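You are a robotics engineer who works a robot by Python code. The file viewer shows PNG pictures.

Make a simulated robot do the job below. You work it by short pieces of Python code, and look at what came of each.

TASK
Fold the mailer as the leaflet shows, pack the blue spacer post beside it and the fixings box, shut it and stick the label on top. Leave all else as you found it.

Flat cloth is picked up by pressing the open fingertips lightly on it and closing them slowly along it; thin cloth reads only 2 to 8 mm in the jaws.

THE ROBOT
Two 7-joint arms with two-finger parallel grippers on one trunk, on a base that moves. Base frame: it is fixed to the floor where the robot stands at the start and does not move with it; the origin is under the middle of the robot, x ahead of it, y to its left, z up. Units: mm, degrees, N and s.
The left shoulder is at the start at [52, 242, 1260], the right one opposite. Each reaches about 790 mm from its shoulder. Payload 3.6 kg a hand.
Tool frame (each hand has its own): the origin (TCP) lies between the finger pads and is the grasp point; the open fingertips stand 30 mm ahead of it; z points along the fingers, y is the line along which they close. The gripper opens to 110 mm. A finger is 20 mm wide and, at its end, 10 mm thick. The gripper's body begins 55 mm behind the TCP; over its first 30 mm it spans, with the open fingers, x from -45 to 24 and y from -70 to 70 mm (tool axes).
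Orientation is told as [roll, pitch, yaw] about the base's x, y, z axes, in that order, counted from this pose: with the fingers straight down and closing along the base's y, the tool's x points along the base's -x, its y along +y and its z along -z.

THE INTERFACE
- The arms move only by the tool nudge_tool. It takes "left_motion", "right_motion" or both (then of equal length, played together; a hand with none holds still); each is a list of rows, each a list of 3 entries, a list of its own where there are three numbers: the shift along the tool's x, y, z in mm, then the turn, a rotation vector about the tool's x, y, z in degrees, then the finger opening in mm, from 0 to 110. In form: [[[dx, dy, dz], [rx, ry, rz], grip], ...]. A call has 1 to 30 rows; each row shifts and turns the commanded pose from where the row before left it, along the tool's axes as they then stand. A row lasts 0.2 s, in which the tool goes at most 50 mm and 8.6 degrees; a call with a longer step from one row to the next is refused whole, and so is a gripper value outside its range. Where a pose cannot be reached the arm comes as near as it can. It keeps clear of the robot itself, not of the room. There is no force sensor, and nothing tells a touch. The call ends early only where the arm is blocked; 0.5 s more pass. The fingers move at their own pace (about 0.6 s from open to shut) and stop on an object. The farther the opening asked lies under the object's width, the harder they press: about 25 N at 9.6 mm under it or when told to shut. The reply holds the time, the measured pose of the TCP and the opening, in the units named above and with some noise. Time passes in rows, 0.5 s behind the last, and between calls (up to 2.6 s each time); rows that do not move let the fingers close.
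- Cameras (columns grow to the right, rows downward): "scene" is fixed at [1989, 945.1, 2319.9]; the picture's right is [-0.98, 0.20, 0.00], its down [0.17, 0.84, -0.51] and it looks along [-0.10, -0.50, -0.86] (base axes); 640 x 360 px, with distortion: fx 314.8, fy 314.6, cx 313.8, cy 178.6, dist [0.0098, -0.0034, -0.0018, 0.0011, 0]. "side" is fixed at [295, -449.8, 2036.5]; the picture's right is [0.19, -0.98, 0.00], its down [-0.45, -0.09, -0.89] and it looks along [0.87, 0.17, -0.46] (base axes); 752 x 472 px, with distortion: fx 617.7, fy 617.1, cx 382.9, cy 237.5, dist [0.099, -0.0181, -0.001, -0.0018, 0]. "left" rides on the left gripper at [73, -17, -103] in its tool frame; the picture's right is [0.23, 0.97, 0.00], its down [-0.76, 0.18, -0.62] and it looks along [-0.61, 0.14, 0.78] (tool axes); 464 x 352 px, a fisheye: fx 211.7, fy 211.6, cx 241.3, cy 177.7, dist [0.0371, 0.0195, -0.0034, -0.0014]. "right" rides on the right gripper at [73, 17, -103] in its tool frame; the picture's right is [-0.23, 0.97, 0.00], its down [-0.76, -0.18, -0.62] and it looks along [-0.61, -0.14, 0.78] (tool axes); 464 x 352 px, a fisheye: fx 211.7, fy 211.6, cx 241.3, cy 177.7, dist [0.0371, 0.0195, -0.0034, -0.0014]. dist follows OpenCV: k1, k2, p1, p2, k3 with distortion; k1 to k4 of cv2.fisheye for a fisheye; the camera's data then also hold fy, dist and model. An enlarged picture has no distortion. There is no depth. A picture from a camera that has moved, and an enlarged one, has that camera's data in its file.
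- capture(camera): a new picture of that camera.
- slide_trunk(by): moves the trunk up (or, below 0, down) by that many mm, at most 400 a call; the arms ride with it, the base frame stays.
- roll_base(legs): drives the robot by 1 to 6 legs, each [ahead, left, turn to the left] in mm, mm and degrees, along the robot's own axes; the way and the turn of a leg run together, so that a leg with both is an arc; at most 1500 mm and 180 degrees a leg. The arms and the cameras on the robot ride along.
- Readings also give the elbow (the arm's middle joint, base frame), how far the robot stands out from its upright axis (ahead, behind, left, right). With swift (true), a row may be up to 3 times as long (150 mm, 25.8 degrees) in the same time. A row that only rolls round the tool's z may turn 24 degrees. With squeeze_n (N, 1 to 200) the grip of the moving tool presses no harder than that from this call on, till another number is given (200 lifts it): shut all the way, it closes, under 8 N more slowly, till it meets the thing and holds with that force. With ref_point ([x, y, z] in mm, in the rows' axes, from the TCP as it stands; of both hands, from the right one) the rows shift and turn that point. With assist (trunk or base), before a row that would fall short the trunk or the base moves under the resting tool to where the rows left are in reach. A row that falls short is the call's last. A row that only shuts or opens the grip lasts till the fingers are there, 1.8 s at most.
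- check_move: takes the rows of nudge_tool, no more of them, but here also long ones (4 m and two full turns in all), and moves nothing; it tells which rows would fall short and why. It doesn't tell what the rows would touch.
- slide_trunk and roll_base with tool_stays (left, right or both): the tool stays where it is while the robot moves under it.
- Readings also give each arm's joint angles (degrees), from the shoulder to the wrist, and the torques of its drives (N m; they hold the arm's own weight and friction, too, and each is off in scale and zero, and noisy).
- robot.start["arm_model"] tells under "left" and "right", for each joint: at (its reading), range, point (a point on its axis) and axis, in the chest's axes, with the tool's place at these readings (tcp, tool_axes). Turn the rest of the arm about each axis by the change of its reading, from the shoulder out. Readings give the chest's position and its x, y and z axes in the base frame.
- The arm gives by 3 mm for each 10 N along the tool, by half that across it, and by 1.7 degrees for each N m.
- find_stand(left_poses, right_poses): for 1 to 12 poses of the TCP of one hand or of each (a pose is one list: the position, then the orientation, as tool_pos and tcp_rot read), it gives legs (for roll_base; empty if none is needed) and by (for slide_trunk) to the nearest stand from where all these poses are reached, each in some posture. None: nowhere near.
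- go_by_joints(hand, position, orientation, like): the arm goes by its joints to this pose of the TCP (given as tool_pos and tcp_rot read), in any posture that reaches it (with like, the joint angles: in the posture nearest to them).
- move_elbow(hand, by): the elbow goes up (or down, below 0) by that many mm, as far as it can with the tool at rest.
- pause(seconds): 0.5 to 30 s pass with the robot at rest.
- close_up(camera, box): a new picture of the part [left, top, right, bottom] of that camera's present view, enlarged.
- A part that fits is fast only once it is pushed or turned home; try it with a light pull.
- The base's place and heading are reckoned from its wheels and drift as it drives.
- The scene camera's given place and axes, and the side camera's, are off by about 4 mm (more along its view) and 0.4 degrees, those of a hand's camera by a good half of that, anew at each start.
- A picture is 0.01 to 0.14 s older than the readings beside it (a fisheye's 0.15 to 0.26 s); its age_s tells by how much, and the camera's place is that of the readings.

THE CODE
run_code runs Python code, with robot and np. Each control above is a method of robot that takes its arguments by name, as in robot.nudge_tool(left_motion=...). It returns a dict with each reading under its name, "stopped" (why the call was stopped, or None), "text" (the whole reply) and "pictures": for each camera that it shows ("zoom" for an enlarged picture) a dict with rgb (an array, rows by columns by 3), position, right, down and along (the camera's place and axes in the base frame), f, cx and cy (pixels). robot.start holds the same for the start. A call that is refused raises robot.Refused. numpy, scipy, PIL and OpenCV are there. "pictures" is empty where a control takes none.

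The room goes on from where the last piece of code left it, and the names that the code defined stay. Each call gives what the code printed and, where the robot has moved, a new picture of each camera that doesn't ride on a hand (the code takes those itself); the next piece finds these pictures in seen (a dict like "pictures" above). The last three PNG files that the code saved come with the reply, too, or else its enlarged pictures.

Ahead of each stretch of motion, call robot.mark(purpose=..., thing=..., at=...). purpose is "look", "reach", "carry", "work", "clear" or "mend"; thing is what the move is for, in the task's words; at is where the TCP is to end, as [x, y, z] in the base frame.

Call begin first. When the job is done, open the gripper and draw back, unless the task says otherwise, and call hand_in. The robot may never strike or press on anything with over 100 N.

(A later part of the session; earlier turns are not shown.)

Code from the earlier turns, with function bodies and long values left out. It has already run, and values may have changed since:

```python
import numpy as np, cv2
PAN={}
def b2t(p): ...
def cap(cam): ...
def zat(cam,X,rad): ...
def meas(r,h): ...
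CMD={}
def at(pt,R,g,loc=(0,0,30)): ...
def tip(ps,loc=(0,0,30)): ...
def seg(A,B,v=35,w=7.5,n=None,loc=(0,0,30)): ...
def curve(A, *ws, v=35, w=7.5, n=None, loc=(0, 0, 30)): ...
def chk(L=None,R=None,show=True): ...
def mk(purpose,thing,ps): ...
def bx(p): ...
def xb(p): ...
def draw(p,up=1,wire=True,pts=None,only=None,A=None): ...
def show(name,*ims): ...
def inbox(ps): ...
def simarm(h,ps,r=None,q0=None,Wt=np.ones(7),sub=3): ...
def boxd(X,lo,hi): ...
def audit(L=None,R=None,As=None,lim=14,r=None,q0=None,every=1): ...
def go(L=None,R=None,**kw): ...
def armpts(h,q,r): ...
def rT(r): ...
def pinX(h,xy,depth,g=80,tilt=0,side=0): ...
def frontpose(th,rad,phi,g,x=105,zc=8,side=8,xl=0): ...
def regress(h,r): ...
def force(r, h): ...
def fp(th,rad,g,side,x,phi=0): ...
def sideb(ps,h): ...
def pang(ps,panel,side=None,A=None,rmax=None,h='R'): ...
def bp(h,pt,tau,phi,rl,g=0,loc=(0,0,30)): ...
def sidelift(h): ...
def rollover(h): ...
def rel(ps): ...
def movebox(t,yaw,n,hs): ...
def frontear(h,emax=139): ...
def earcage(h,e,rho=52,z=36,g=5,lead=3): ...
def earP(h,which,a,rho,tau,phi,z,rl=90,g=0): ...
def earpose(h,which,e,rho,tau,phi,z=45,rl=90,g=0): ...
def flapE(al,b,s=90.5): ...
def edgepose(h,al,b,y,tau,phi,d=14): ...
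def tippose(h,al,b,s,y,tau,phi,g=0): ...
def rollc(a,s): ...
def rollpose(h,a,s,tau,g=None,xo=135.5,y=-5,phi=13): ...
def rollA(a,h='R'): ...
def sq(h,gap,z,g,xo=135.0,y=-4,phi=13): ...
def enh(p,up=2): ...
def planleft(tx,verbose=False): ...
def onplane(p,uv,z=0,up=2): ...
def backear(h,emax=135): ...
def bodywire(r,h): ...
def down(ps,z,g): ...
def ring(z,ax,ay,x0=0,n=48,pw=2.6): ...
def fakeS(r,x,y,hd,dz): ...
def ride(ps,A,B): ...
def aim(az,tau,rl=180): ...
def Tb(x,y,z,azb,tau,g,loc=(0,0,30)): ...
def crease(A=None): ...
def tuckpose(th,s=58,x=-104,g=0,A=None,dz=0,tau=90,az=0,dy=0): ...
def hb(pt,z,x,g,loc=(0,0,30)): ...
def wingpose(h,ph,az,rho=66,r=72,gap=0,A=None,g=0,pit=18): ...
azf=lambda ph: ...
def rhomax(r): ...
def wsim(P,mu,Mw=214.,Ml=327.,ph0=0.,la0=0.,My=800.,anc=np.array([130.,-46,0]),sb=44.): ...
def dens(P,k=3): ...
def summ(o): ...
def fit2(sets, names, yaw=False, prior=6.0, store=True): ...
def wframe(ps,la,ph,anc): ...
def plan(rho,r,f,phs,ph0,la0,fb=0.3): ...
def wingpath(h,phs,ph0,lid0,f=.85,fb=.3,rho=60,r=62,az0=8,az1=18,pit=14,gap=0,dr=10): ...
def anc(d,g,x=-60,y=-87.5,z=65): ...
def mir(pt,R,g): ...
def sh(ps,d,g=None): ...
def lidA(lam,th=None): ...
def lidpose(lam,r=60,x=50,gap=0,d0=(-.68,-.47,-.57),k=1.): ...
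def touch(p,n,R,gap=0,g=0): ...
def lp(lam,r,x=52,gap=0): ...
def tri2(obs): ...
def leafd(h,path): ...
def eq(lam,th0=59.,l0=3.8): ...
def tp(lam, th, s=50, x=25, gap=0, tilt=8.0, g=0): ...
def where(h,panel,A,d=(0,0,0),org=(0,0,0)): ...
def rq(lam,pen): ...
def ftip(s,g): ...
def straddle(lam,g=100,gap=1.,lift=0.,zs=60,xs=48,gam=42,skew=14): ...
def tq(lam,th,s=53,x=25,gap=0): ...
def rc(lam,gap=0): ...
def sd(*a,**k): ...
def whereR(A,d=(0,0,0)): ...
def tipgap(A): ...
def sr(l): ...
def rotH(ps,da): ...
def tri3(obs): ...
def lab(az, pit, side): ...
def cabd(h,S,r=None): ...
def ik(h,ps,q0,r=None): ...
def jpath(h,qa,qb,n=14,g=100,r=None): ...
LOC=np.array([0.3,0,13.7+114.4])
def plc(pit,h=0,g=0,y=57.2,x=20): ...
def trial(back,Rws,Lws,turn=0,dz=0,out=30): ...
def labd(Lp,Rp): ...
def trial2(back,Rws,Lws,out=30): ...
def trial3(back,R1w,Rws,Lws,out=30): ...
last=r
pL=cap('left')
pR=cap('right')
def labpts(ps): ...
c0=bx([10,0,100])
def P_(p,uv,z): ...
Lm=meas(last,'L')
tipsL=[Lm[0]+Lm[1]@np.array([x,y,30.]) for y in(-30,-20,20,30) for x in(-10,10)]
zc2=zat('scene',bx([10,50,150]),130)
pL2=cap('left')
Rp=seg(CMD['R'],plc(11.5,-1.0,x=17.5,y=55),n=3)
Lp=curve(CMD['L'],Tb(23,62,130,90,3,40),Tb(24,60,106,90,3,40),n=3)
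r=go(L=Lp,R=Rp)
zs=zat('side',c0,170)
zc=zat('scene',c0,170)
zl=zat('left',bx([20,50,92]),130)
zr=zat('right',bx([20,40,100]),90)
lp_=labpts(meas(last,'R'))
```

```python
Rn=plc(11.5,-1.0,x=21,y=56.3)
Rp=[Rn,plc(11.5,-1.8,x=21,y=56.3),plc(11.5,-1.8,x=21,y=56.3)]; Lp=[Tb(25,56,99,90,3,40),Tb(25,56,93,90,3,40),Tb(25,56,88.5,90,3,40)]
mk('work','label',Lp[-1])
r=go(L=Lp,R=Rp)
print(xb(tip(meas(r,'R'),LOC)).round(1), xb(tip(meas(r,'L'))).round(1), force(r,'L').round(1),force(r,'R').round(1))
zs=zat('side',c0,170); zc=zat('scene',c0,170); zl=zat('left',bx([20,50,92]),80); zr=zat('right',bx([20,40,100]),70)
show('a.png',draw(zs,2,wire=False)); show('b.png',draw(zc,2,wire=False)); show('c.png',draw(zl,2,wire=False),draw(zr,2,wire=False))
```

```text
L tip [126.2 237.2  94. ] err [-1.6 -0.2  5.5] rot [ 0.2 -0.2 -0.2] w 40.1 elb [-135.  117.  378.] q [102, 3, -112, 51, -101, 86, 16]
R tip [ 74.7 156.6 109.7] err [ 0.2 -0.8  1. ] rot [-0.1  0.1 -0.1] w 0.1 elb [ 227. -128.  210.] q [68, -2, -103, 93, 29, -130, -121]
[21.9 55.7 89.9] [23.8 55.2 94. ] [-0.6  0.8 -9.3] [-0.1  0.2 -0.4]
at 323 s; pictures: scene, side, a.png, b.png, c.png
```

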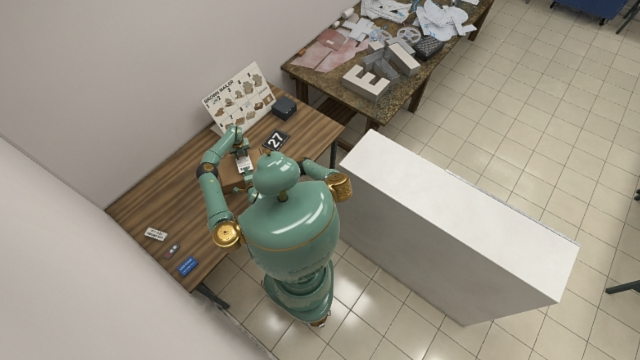

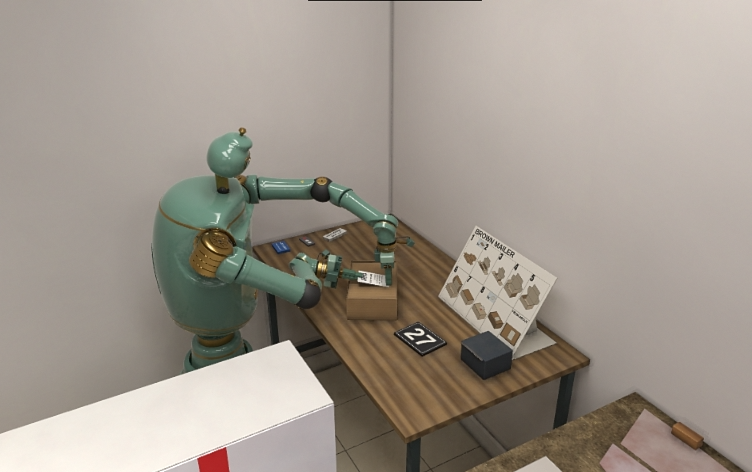

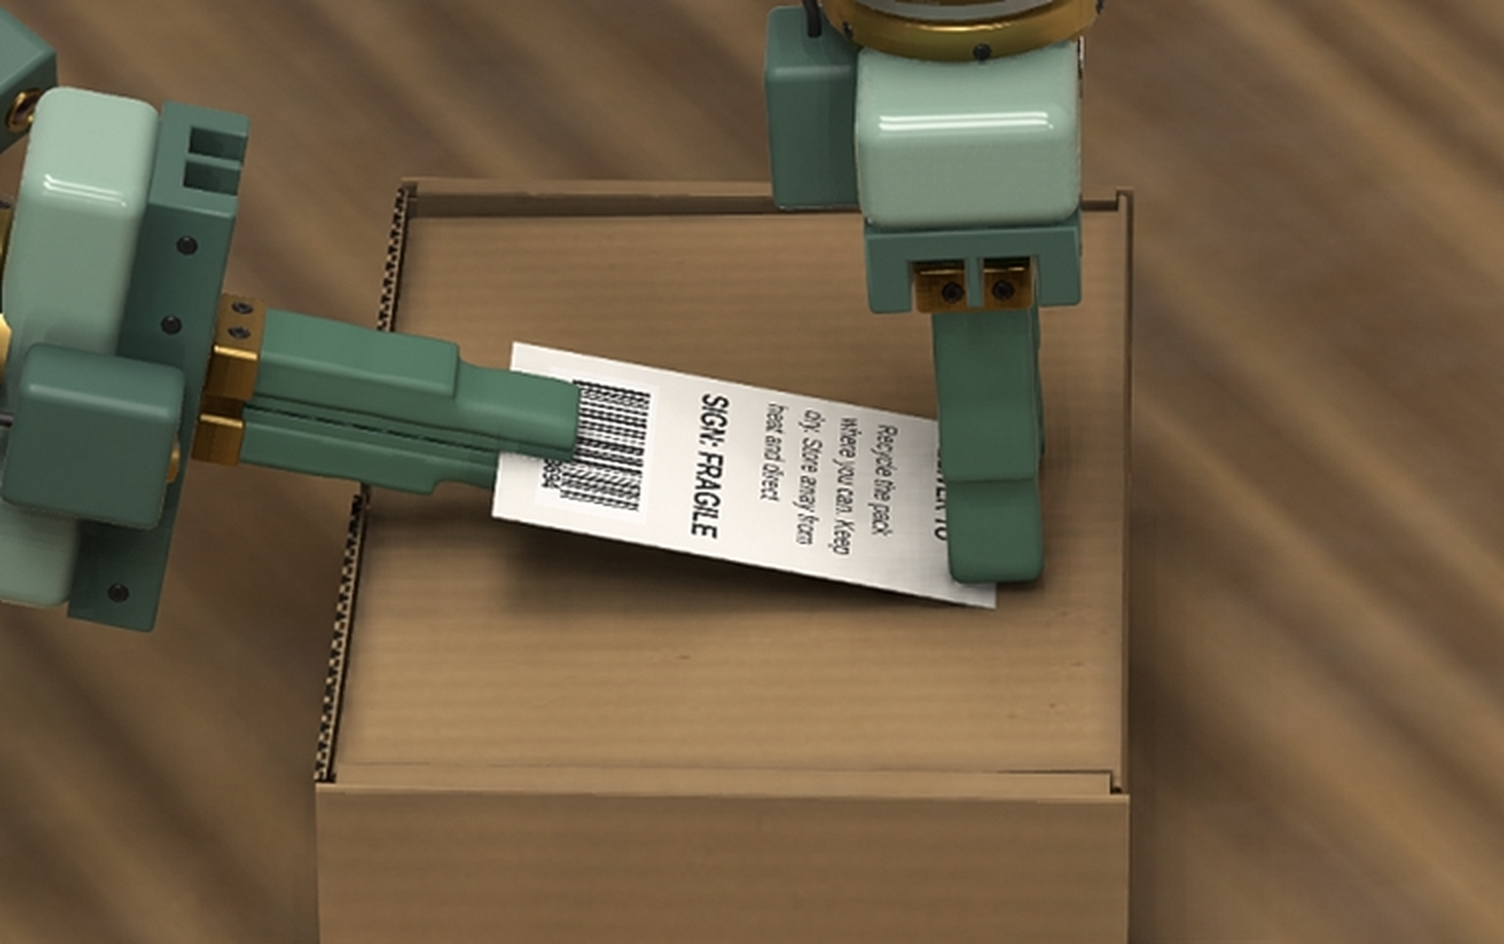

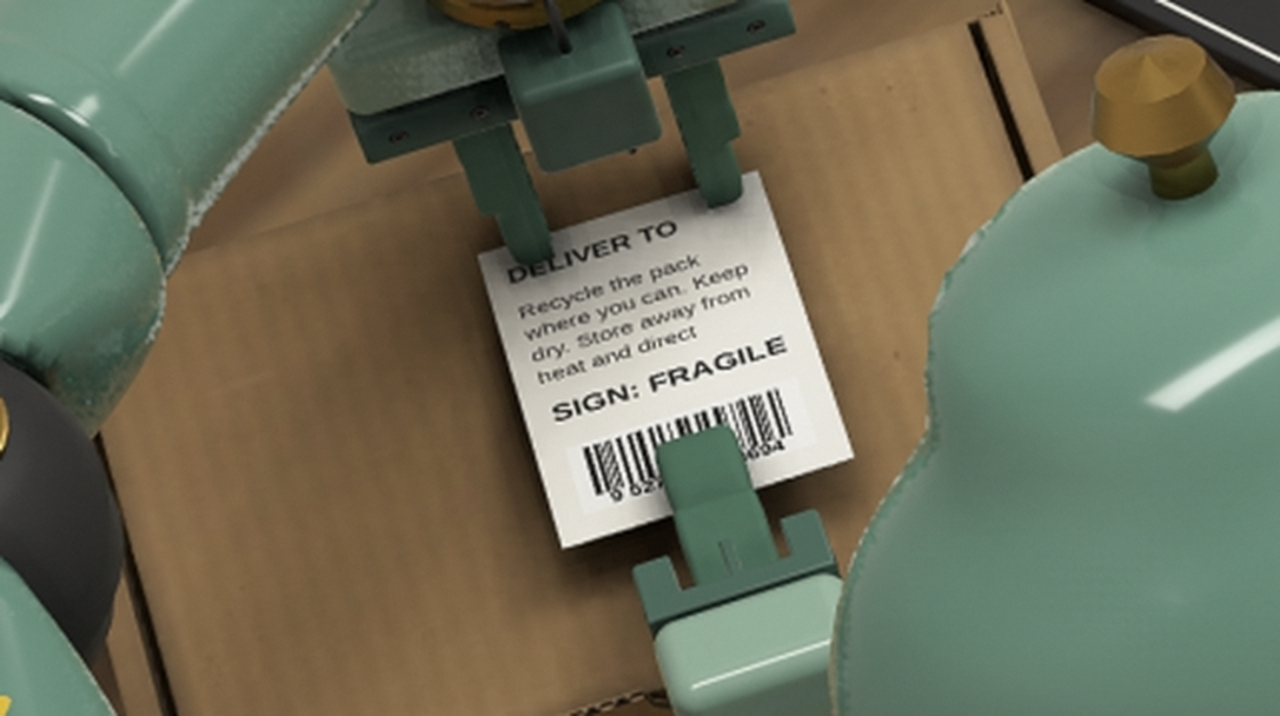

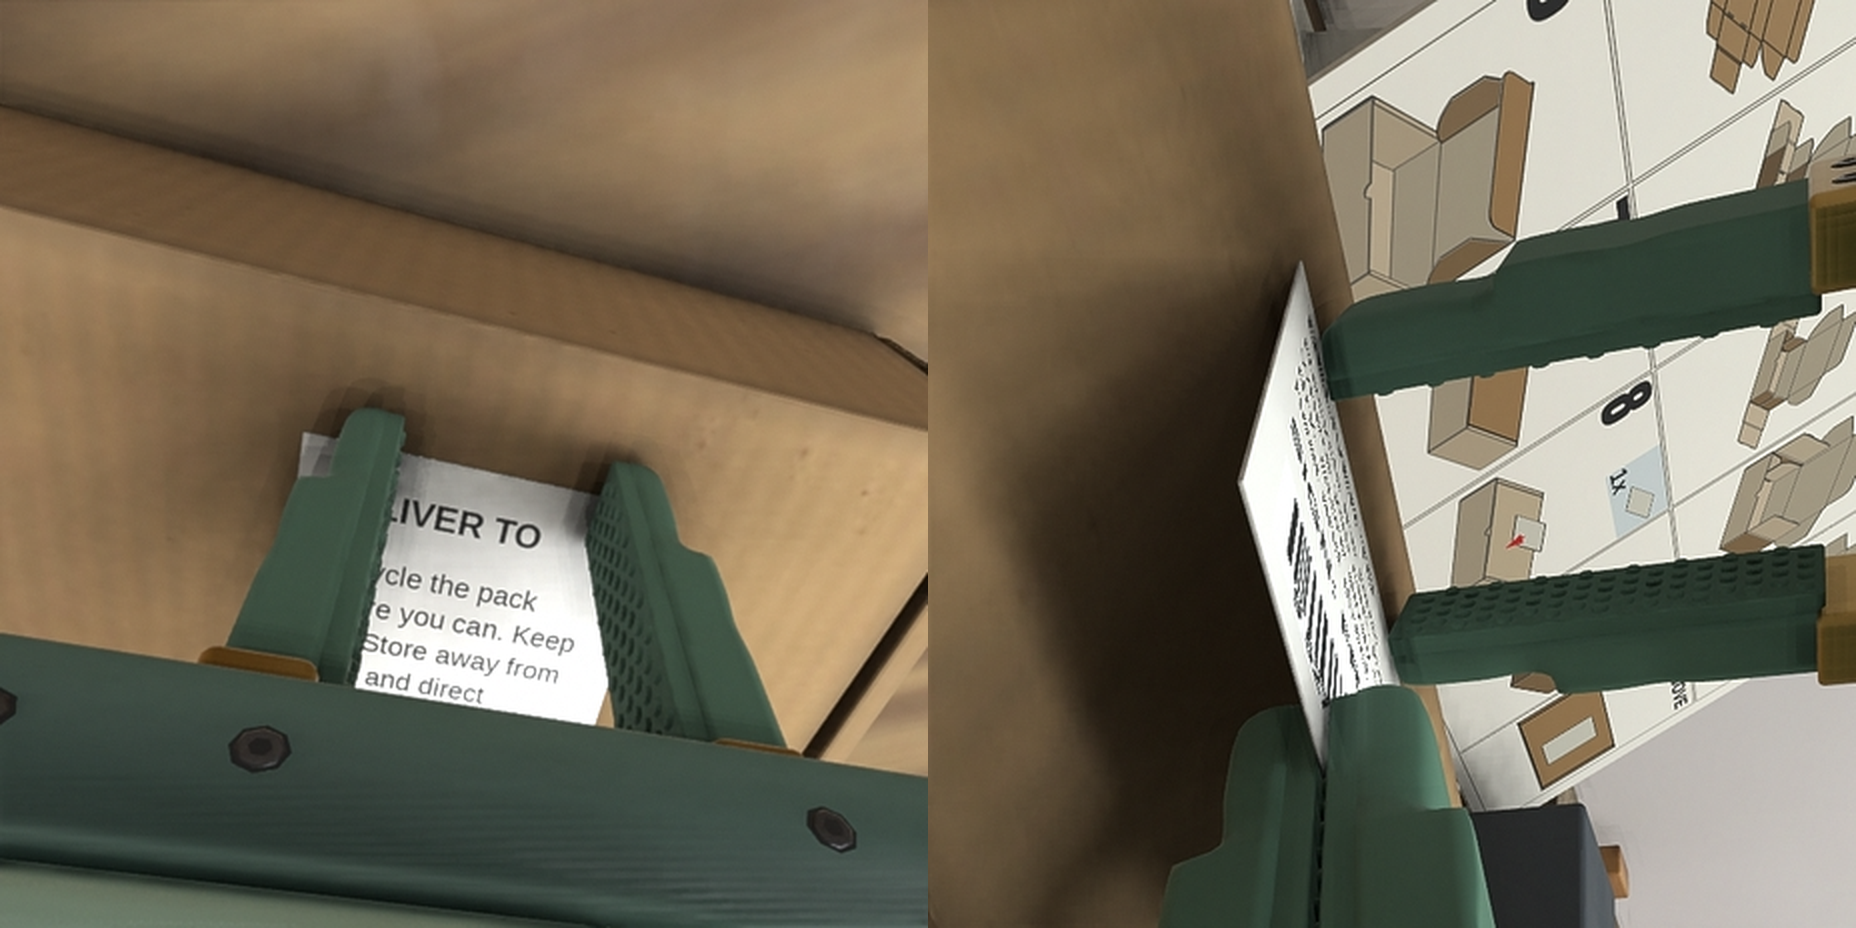

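```python
e=CMD['R']; ez=e[1][:,2]
R0_=[(e[0],e[1],8.),(e[0]-ez*9,e[1],8.),(e[0]-ez*19,e[1],8.),(e[0]-ez*27+np.array([0,0,2.]),e[1],8.)]
Rw=curve(R0_[-1],inbox(at([62,-66,150],lab(92,12,1),22)),at([235,125,200],lab(70,12,1),70),v=40)
Rp=R0_+Rw
Lp=[CMD['L']]*3+[Tb(25,56,87,90,3,40)]+[Tb(25,56,86,90,3,40)]*len(Rw)
audit(L=Lp,R=Rp,lim=40); S=simarm('R',Rp); print([int(cabd('R',[s])[0]) for s in S]); chk(L=Lp,R=Rp)
print([xb(tip(p)).round().tolist() for p in Rp])
```

```text
10 rows; near: L fing-back 16@0, L fing-lid 0@0, R fing-front 7@1, R fing-lid 4@0, R fing-tuck 9@0, R arm-chest 20@4
  L q end [101, 2, -112, 49, -101, 85, 16] margin [69, 25, 35, 47, 63, 78, 156] min|j6| 85 maxdq 0 err 0.0 0.0 elb [-134.  111.  376.]
  R q end [92, 35, -111, 125, 23, -102, -133] margin [78, 21, 36, 19, 132, 24, 39] min|j6| 101 maxdq 12 err 0.0 0.0 elb [ 404. -207.  336.]
[116, 115, 113, 112, 83, 62, 51, 57, 78, 100]
check(10 rows): every row is in reach
[[21.0, -40.0, 109.0], [21.0, -49.0, 111.0], [21.0, -58.0, 113.0], [21.0, -66.0, 116.0], [48.0, -70.0, 140.0], [72.0, -60.0, 157.0], [95.0, -45.0, 171.0], [120.0, -28.0, 184.0], [147.0, -8.0, 194.0], [175.0, 16.0, 200.0]]
at 323 s; pictures: scene, side
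```

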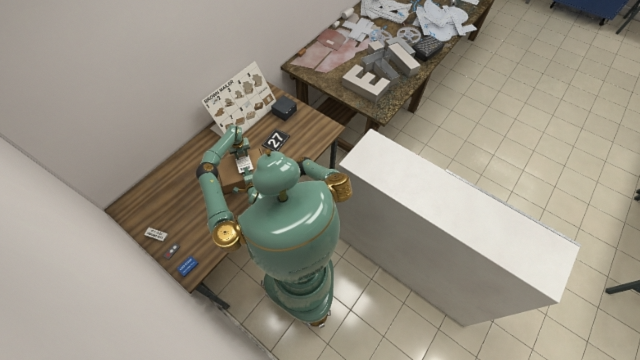

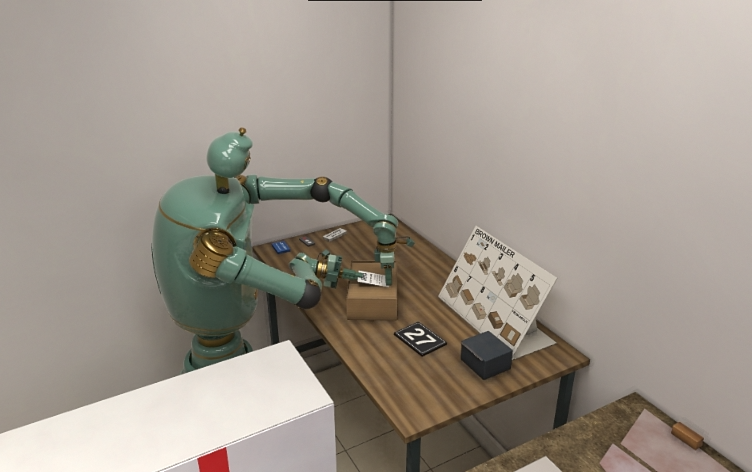

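```python
mk('clear','label',R0_[-1])
r=go(L=[CMD['L']]*3+[Tb(25,56,86.5,90,3,40)],R=R0_)
print(xb(tip(meas(r,'R'))).round(1), xb(tip(meas(r,'L'))).round(1), force(r,'L').round(1),force(r,'R').round(1))
zs=zat('side',c0,170); zc=zat('scene',c0,170); zr=zat('right',bx([20,0,95]),90)
show('a.png',draw(zs,2,wire=False)); show('b.png',draw(zc,2,wire=False)); show('c.png',draw(zr,2,wire=False))
```

```text
L tip [126.8 237.2  91.2] err [-0.9 -0.1  4.7] rot [ 0.1  0.  -0.1] w 40.1 elb [-136.  113.  383.] q [102, 3, -112, 51, -101, 85, 16]
R tip [ 60.4 134.1 116.3] err [-0.2 -0.9  0.2] rot [-0.1 -0.  -0. ] w 7.8 elb [ 221. -134.  198.] q [65, -2, -102, 97, 30, -138, -120]
[ 21.6 -67.2 116.3] [24.3 55.5 91.2] [-1.   0.7 -4.9] [-1.4  5.  -1.5]
at 324 s; pictures: scene, side, a.png, b.png, c.png
```

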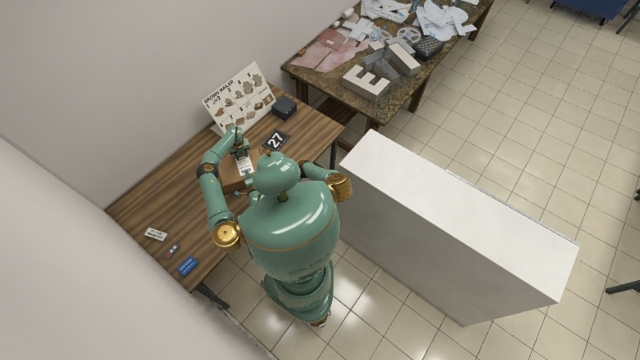

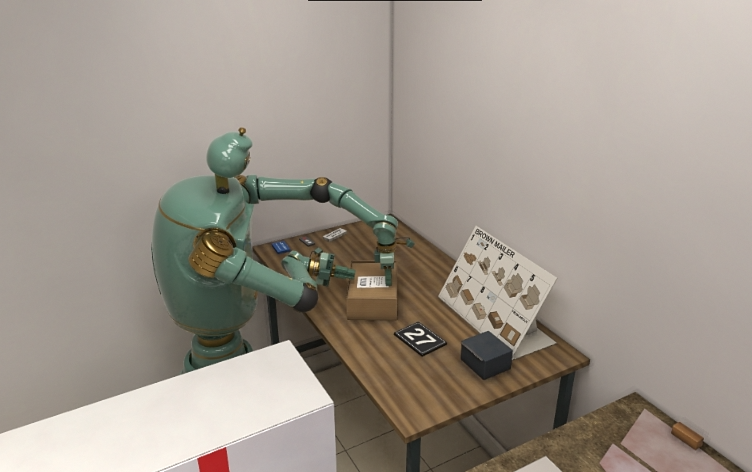

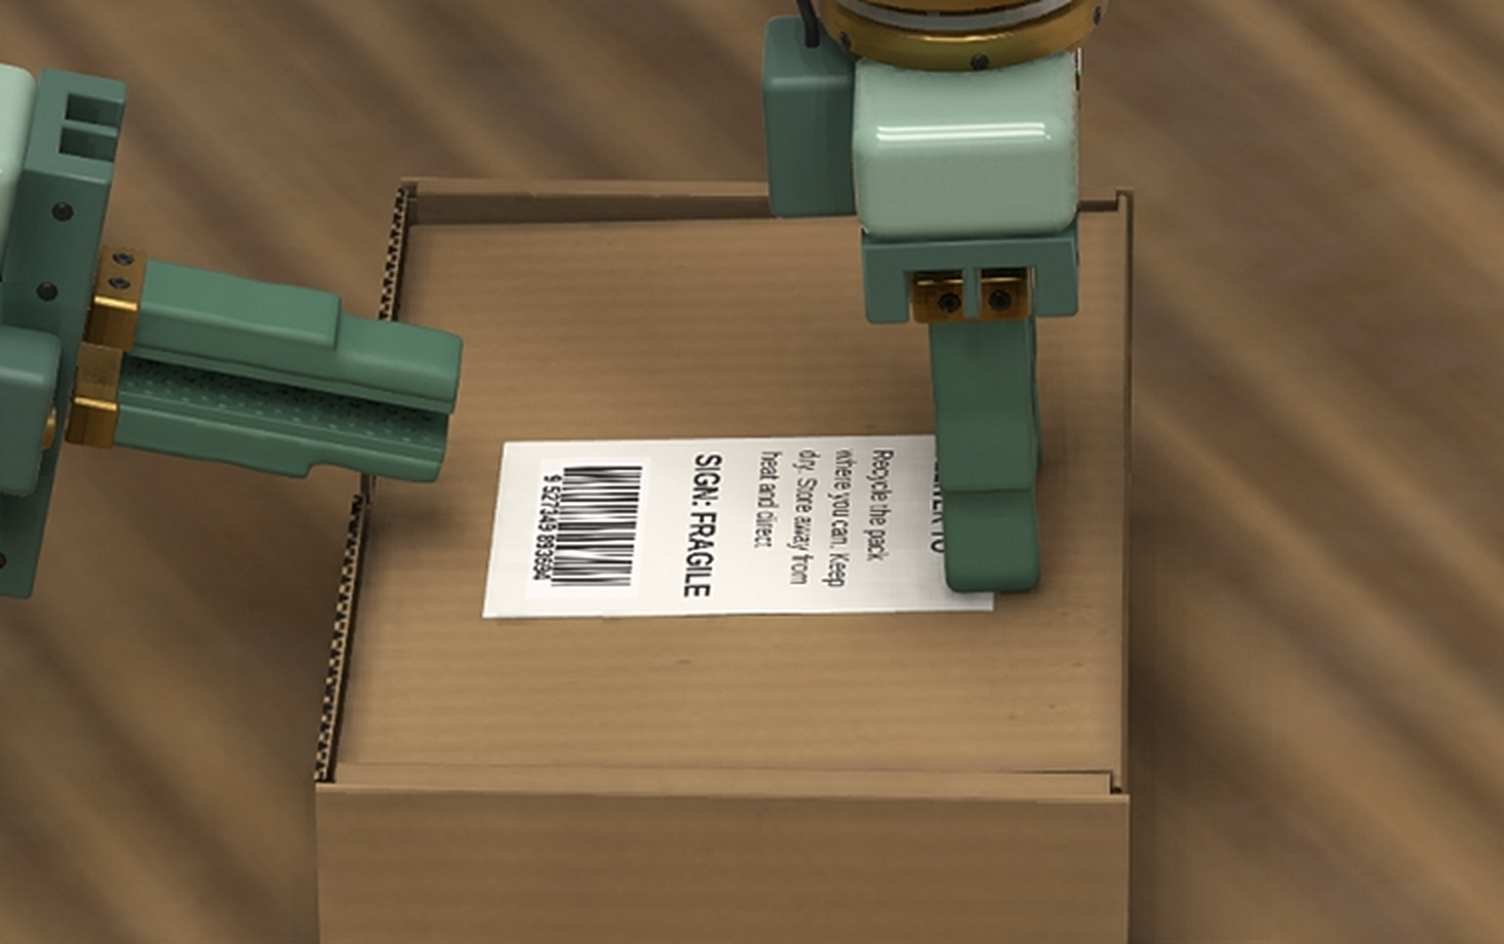

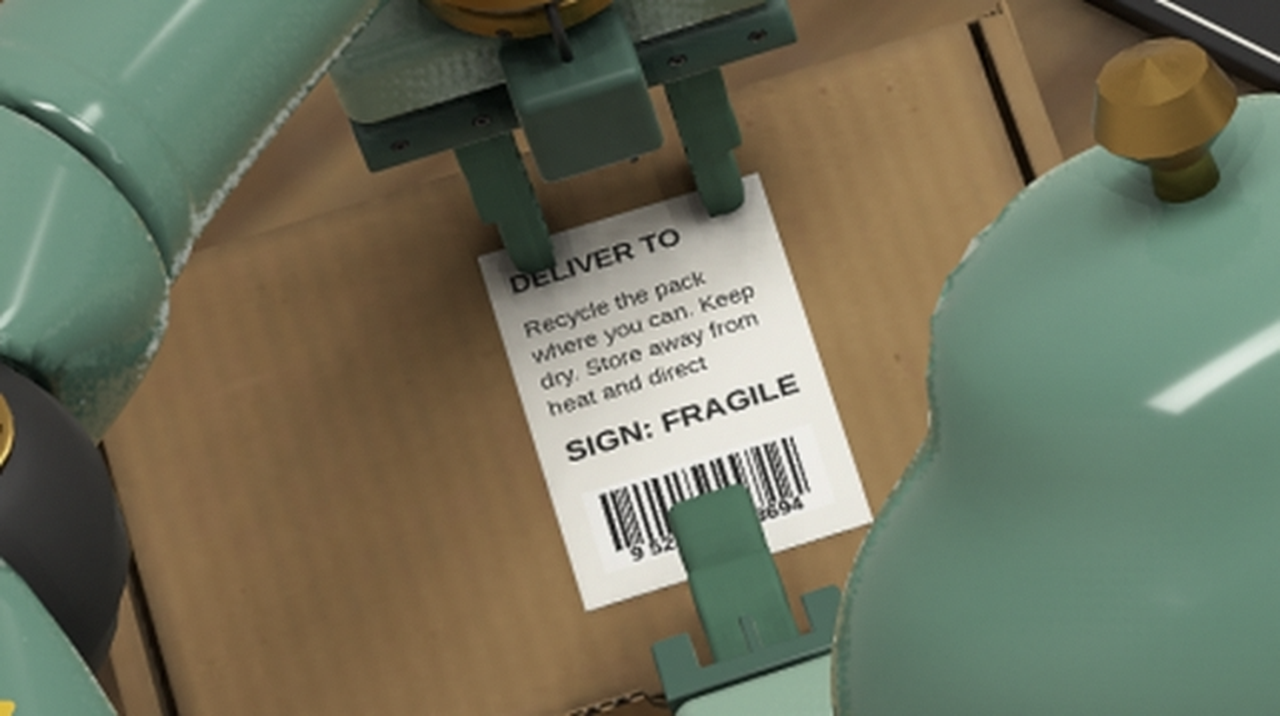

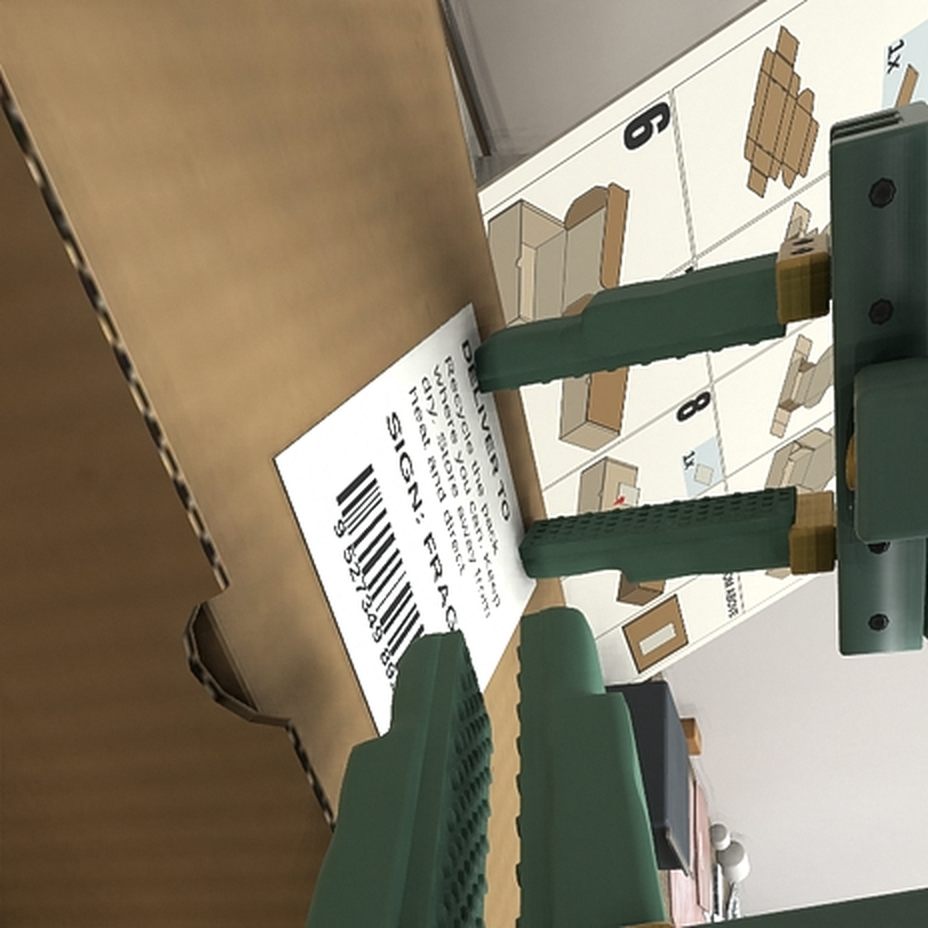

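```python
Rw=curve(CMD['R'],inbox(at([66,-68,146],lab(92,12,1),22)),inbox(at([140,-45,182],lab(96,12,1),48)),at([270,105,200],lab(70,12,1),80),v=42)
Lp=[Tb(25,56,83.5,90,3,40)]*3+[Tb(25,54,101,90,3,40),Tb(25,25,104,90,3,40),Tb(25,2,99,90,3,40),Tb(25,2,90,90,3,40),Tb(25,2,83,90,3,40),Tb(25,2,83,90,3,40)]
Rw2=Rw+[Rw[-1]]*(len(Lp)-len(Rw))
audit(L=Lp,R=Rw2,lim=60); S=simarm('R',Rw2); print(len(Rw),[int(cabd('R',[s])[0]) for s in S]); chk(L=Lp,R=Rw2)
print([xb(tip(p)).round().tolist() for p in Rw])
Lq=Lp+[Tb(25,0,100,90,3,40),Tb(25,-44,98,90,3,40),Tb(25,-44,82,90,3,40),Tb(25,-44,130,90,3,40),Tb(0,-50,170,90,3,70),Tb(-30,-50,210,90,3,80)]
audit(L=Lq,R=Rw+[Rw[-1]]*(len(Lq)-len(Rw)),lim=60)
```

```text
9 rows; near: L fing-back 16@0, L fing-lid 0@0, R fing-front 30@0, R fing-lid 31@0, R fing-tuck 33@0, R fing-earFR 54@1, R fing-wingR 52@1, R fing-sideR 53@1, R fing-topR 49@1, R fing-inR 50@1, R arm-chest 20@1
  L q end [104, 11, -113, 72, -105, 82, 32] margin [64, 25, 34, 47, 59, 77, 140] min|j6| 81 maxdq 13 err 0.0 0.0 elb [-177.  132.  393.]
  R q end [96, 42, -116, 128, 18, -96, -133] margin [74, 28, 31, 14, 132, 23, 39] min|j6| 96 maxdq 15 err 0.0 0.0 elb [ 424. -240.  353.]
6 [78, 49, 36, 55, 86, 99, 99, 99, 99]
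check(9 rows): every row is in reach
[[55.0, -69.0, 139.0], [88.0, -64.0, 159.0], [124.0, -53.0, 176.0], [156.0, -35.0, 187.0], [187.0, -12.0, 195.0], [215.0, 18.0, 200.0]]
15 rows; near: L fing-front 31@11, L fing-back 16@0, L fing-lid 0@0, L fing-tuck 30@11, R fing-front 30@0, R fing-lid 31@0, R fing-tuck 33@0, R fing-earFR 54@1, R fing-wingR 52@1, R fing-sideR 53@1, R fing-topR 49@1, R fing-inR 50@1, R arm-chest 20@1
  L q end [121, 26, -110, 94, -101, 92, 31] margin [49, 25, 34, 47, 56, 72, 130] min|j6| 80 maxdq 13 err 0.0 0.0 elb [-265.  136.  478.]
  R q end [96, 42, -116, 128, 18, -96, -133] margin [74, 28, 31, 14, 132, 23, 39] min|j6| 96 maxdq 15 err 0.0 0.0 elb [ 424. -240.  353.]
at 324 s; pictures: scene, side
```

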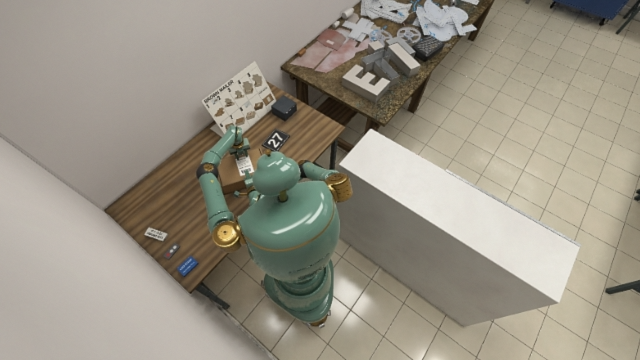

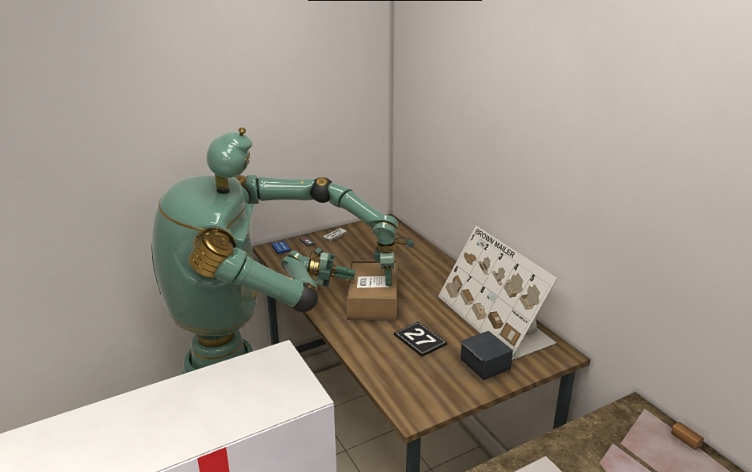

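```python
print(PAN['wingR'][1],PAN['wingR'][3][:,:2].tolist())
Rw=curve(CMD['R'],inbox(at([60,-62,150],lab(92,12,1),22)),at([255,132,208],lab(70,12,1),80),v=42)
Rw2=Rw+[Rw[-1]]*(len(Lp)-len(Rw))
audit(L=Lp,R=Rw2,lim=50); S=simarm('R',Rw2); cb=[int(cabd('R',[s])[0]) for s in S]; print(cb)
assert min(cb)>48
mk('work','label',Lp[-1])
r=go(L=Lp,R=Rw2)
print(xb(tip(meas(r,'R'))).round(1), xb(tip(meas(r,'L'))).round(1), force(r,'L').round(1),force(r,'R').round(1))
zs=zat('side',c0,170); zc=zat('scene',c0,170); zl=zat('left',bx([20,10,90]),100)
show('a.png',draw(zs,2,wire=False)); show('b.png',draw(zc,2,wire=False)); show('c.png',draw(zl,2,wire=False))
```

```text
[122.5   0.    1.5] [[122.5, 178.0], [135.0, 180.0], [150.0, 187.0], [167.0, 200.0], [185.0, 222.0], [202.2, 250.0], [202.2, 311.0], [122.5, 338.0]]
9 rows; near: L fing-back 16@0, L fing-lid 0@0, R fing-front 33@0, R fing-lid 34@0, R fing-tuck 35@0, R arm-chest 24@0
  L q end [104, 11, -113, 72, -105, 82, 32] margin [64, 25, 34, 47, 59, 77, 140] min|j6| 81 maxdq 13 err 0.0 0.0 elb [-177.  132.  393.]
  R q end [96, 37, -112, 124, 22, -96, -134] margin [74, 27, 35, 19, 131, 24, 38] min|j6| 96 maxdq 13 err 0.0 0.0 elb [ 411. -216.  352.]
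[83, 64, 58, 70, 93, 115, 115, 115, 115]
L tip [ 98.4 190.9  87.7] err [-1.2 -0.4  4.7] rot [ 0.3 -0.2 -0.2] w 40.1 elb [-181.  130.  399.] q [104, 11, -112, 73, -105, 82, 32]
R tip [252.7 131.8 209.1] err [-2.5 -0.1  1. ] rot [ 0.2 -0.1 -0.4] w 79.7 elb [ 409. -212.  351.] q [95, 36, -112, 123, 22, -97, -134]
[186.7  31.4 209.1] [24.2  1.2 87.7] [-1.2 -1.5 -9.6] [-0.8  1.3  0.3]
at 326 s; pictures: scene, side, a.png, b.png, c.png
```

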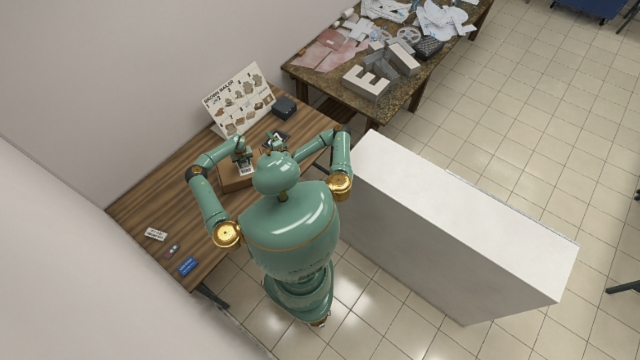

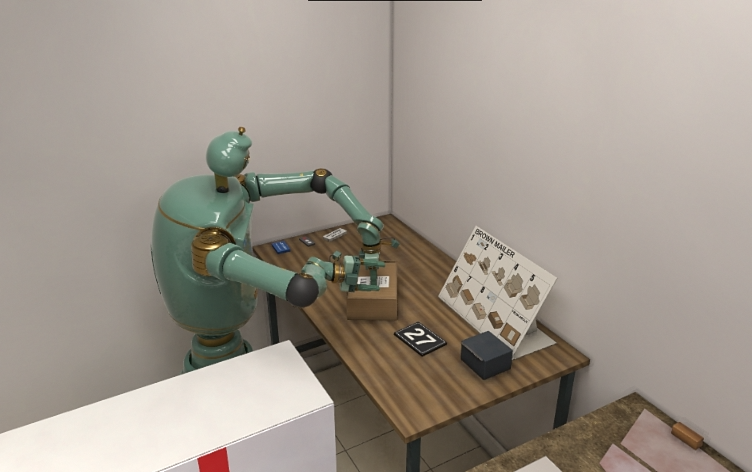

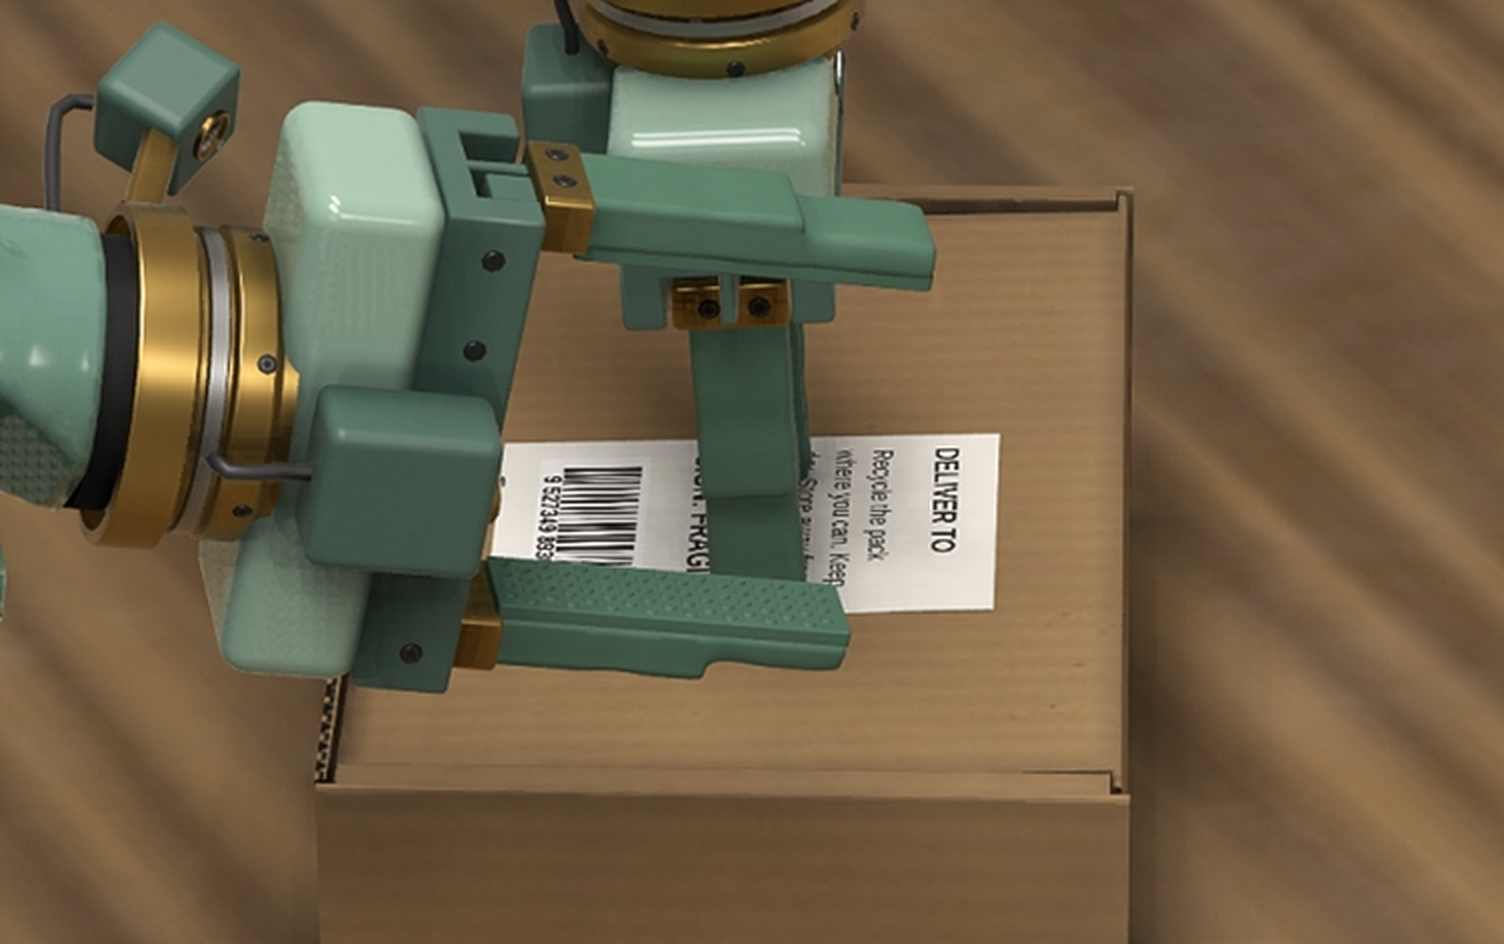

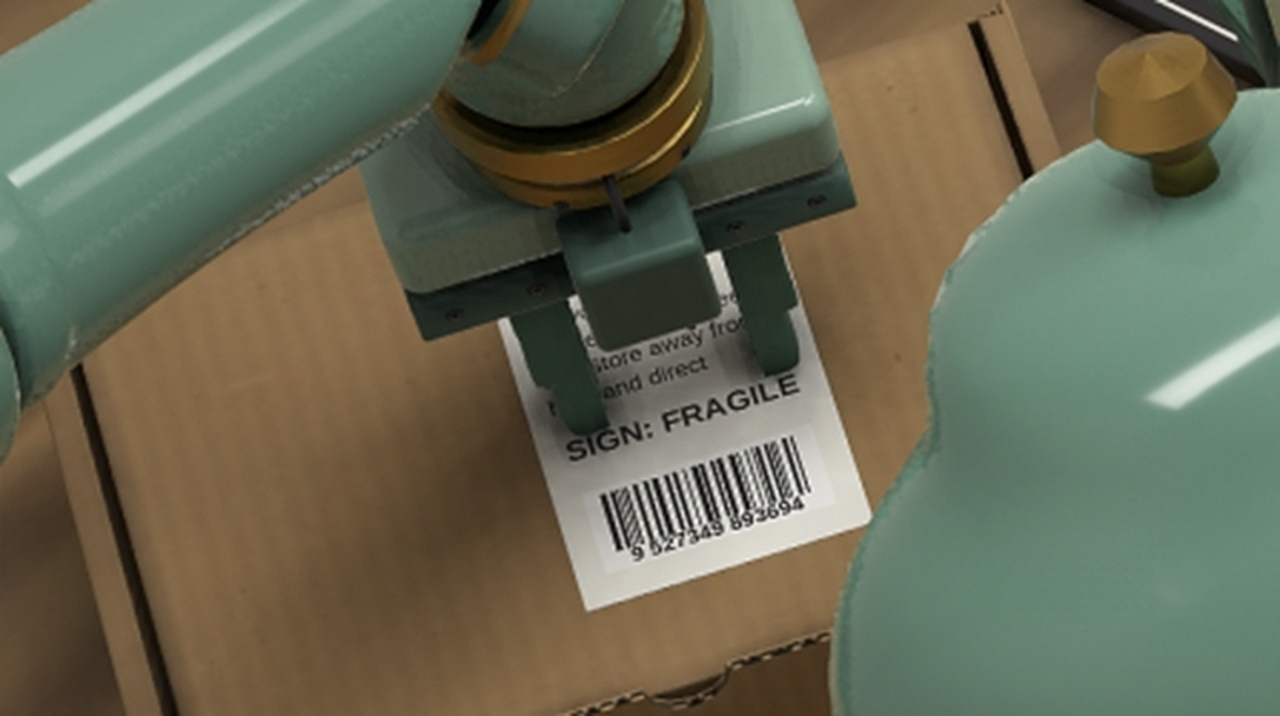

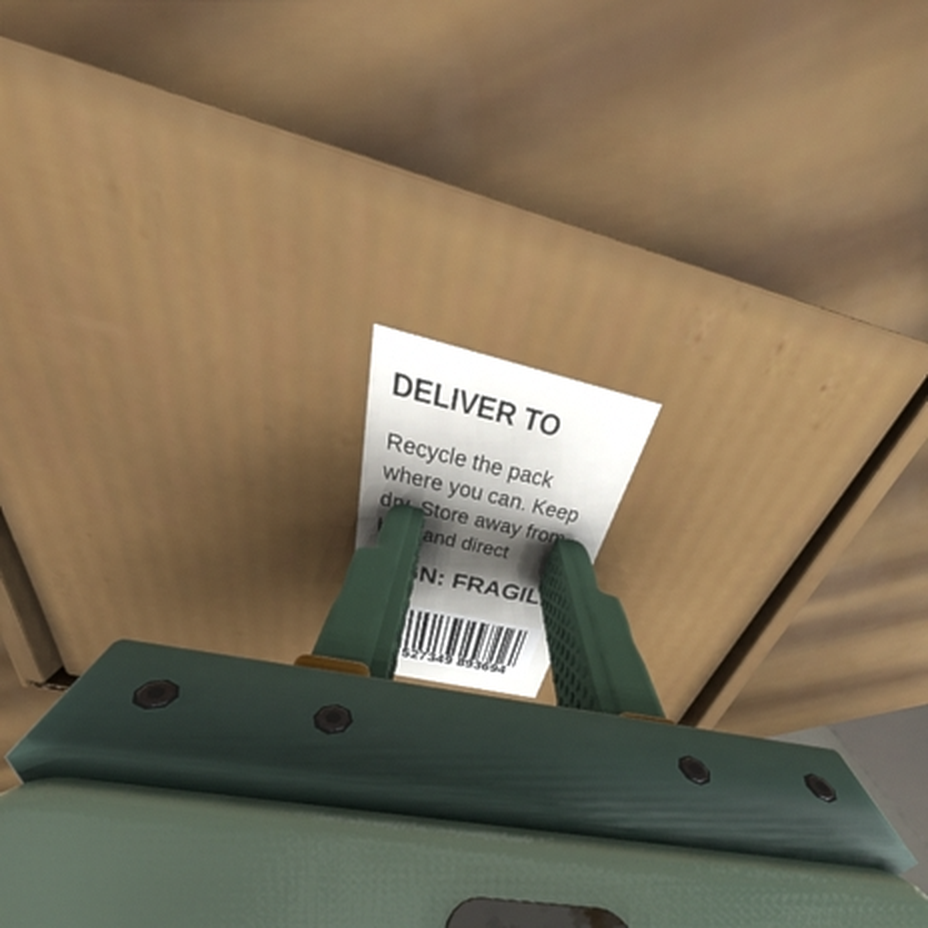

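```python
Lp=[Tb(25,2,80.8,90,3,40),Tb(25,2,80.8,90,3,40),Tb(25,0,97,90,3,40),Tb(25,-22,101,90,3,40),Tb(25,-42,97,90,3,40),Tb(25,-43,87,90,3,40),Tb(25,-43,79.5,90,3,40),Tb(25,-43,79.5,90,3,40)]
audit(L=Lp,lim=40)
mk('work','label',Lp[-1])
r=go(L=Lp)
print(xb(tip(meas(r,'L'))).round(1), force(r,'L').round(1))
zl=zat('left',bx([20,0,90]),100); show('c.png',draw(zl,2,wire=False))
Lp=curve(CMD['L'],Tb(24,-44,118,90,3,40),Tb(-5,-58,175,90,3,70),Tb(-60,-70,225,90,3,85),v=38)
audit(L=Lp,lim=60)
mk('clear','label',Lp[-1])
r=go(L=Lp)
zs=zat('side',c0,170); zc=zat('scene',c0,170); zl2=zat('left',bx([0,0,90]),170)
show('a.png',draw(zs,2,wire=False)); show('b.png',draw(zc,2,wire=False)); show('c.png',draw(zl,2,wire=False),draw(zl2,2,wire=False))
```

```text
8 rows; near: L fing-front 32@6, L fing-lid 0@5, L fing-tuck 30@6
  L q end [105, 15, -113, 86, -109, 80, 42] margin [63, 33, 34, 57, 55, 81, 130] min|j6| 79 maxdq 7 err 0.0 0.0 elb [-201.  138.  400.]
L tip [ 74.  152.6  85.8] err [-2.  -0.3  6.3] rot [ 0.2 -0.1 -0.1] w 40.1 elb [-204.  138.  406.] q [106, 16, -113, 87, -109, 80, 42]
R tip [252.5 131.3 209.1] err [-2.5 -0.7  1.1] rot [ 0.1 -0.   0.1] w 79.7 elb [ 408. -216.  357.] q [95, 37, -112, 124, 21, -96, -134]
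[ 23.4 -44.2  85.8] [  2.6  -0.8 -13.7]
5 rows; near: L fing-front 40@0, L fing-lid 26@0, L fing-tuck 41@0, LR body-cam 34@0
  L q end [124, 32, -111, 100, -102, 93, 30] margin [46, 39, 35, 44, 57, 71, 131] min|j6| 83 maxdq 4 err 0.0 0.0 elb [-301.  133.  488.]
L tip [-10.7 175.3 226.8] err [-0.2  0.9  1.8] rot [ 0.2 -0.2 -0.2] w 84.6 elb [-304.  133.  488.] q [124, 33, -110, 101, -102, 93, 30]
R tip [252.9 131.7 209.2] err [-2.  -0.3  1.2] rot [0.1 0.1 0.1] w 79.7 elb [ 408. -216.  357.] q [95, 37, -112, 124, 21, -96, -134]
at 330 s; pictures: scene, side, a.png, b.png, c.png
```

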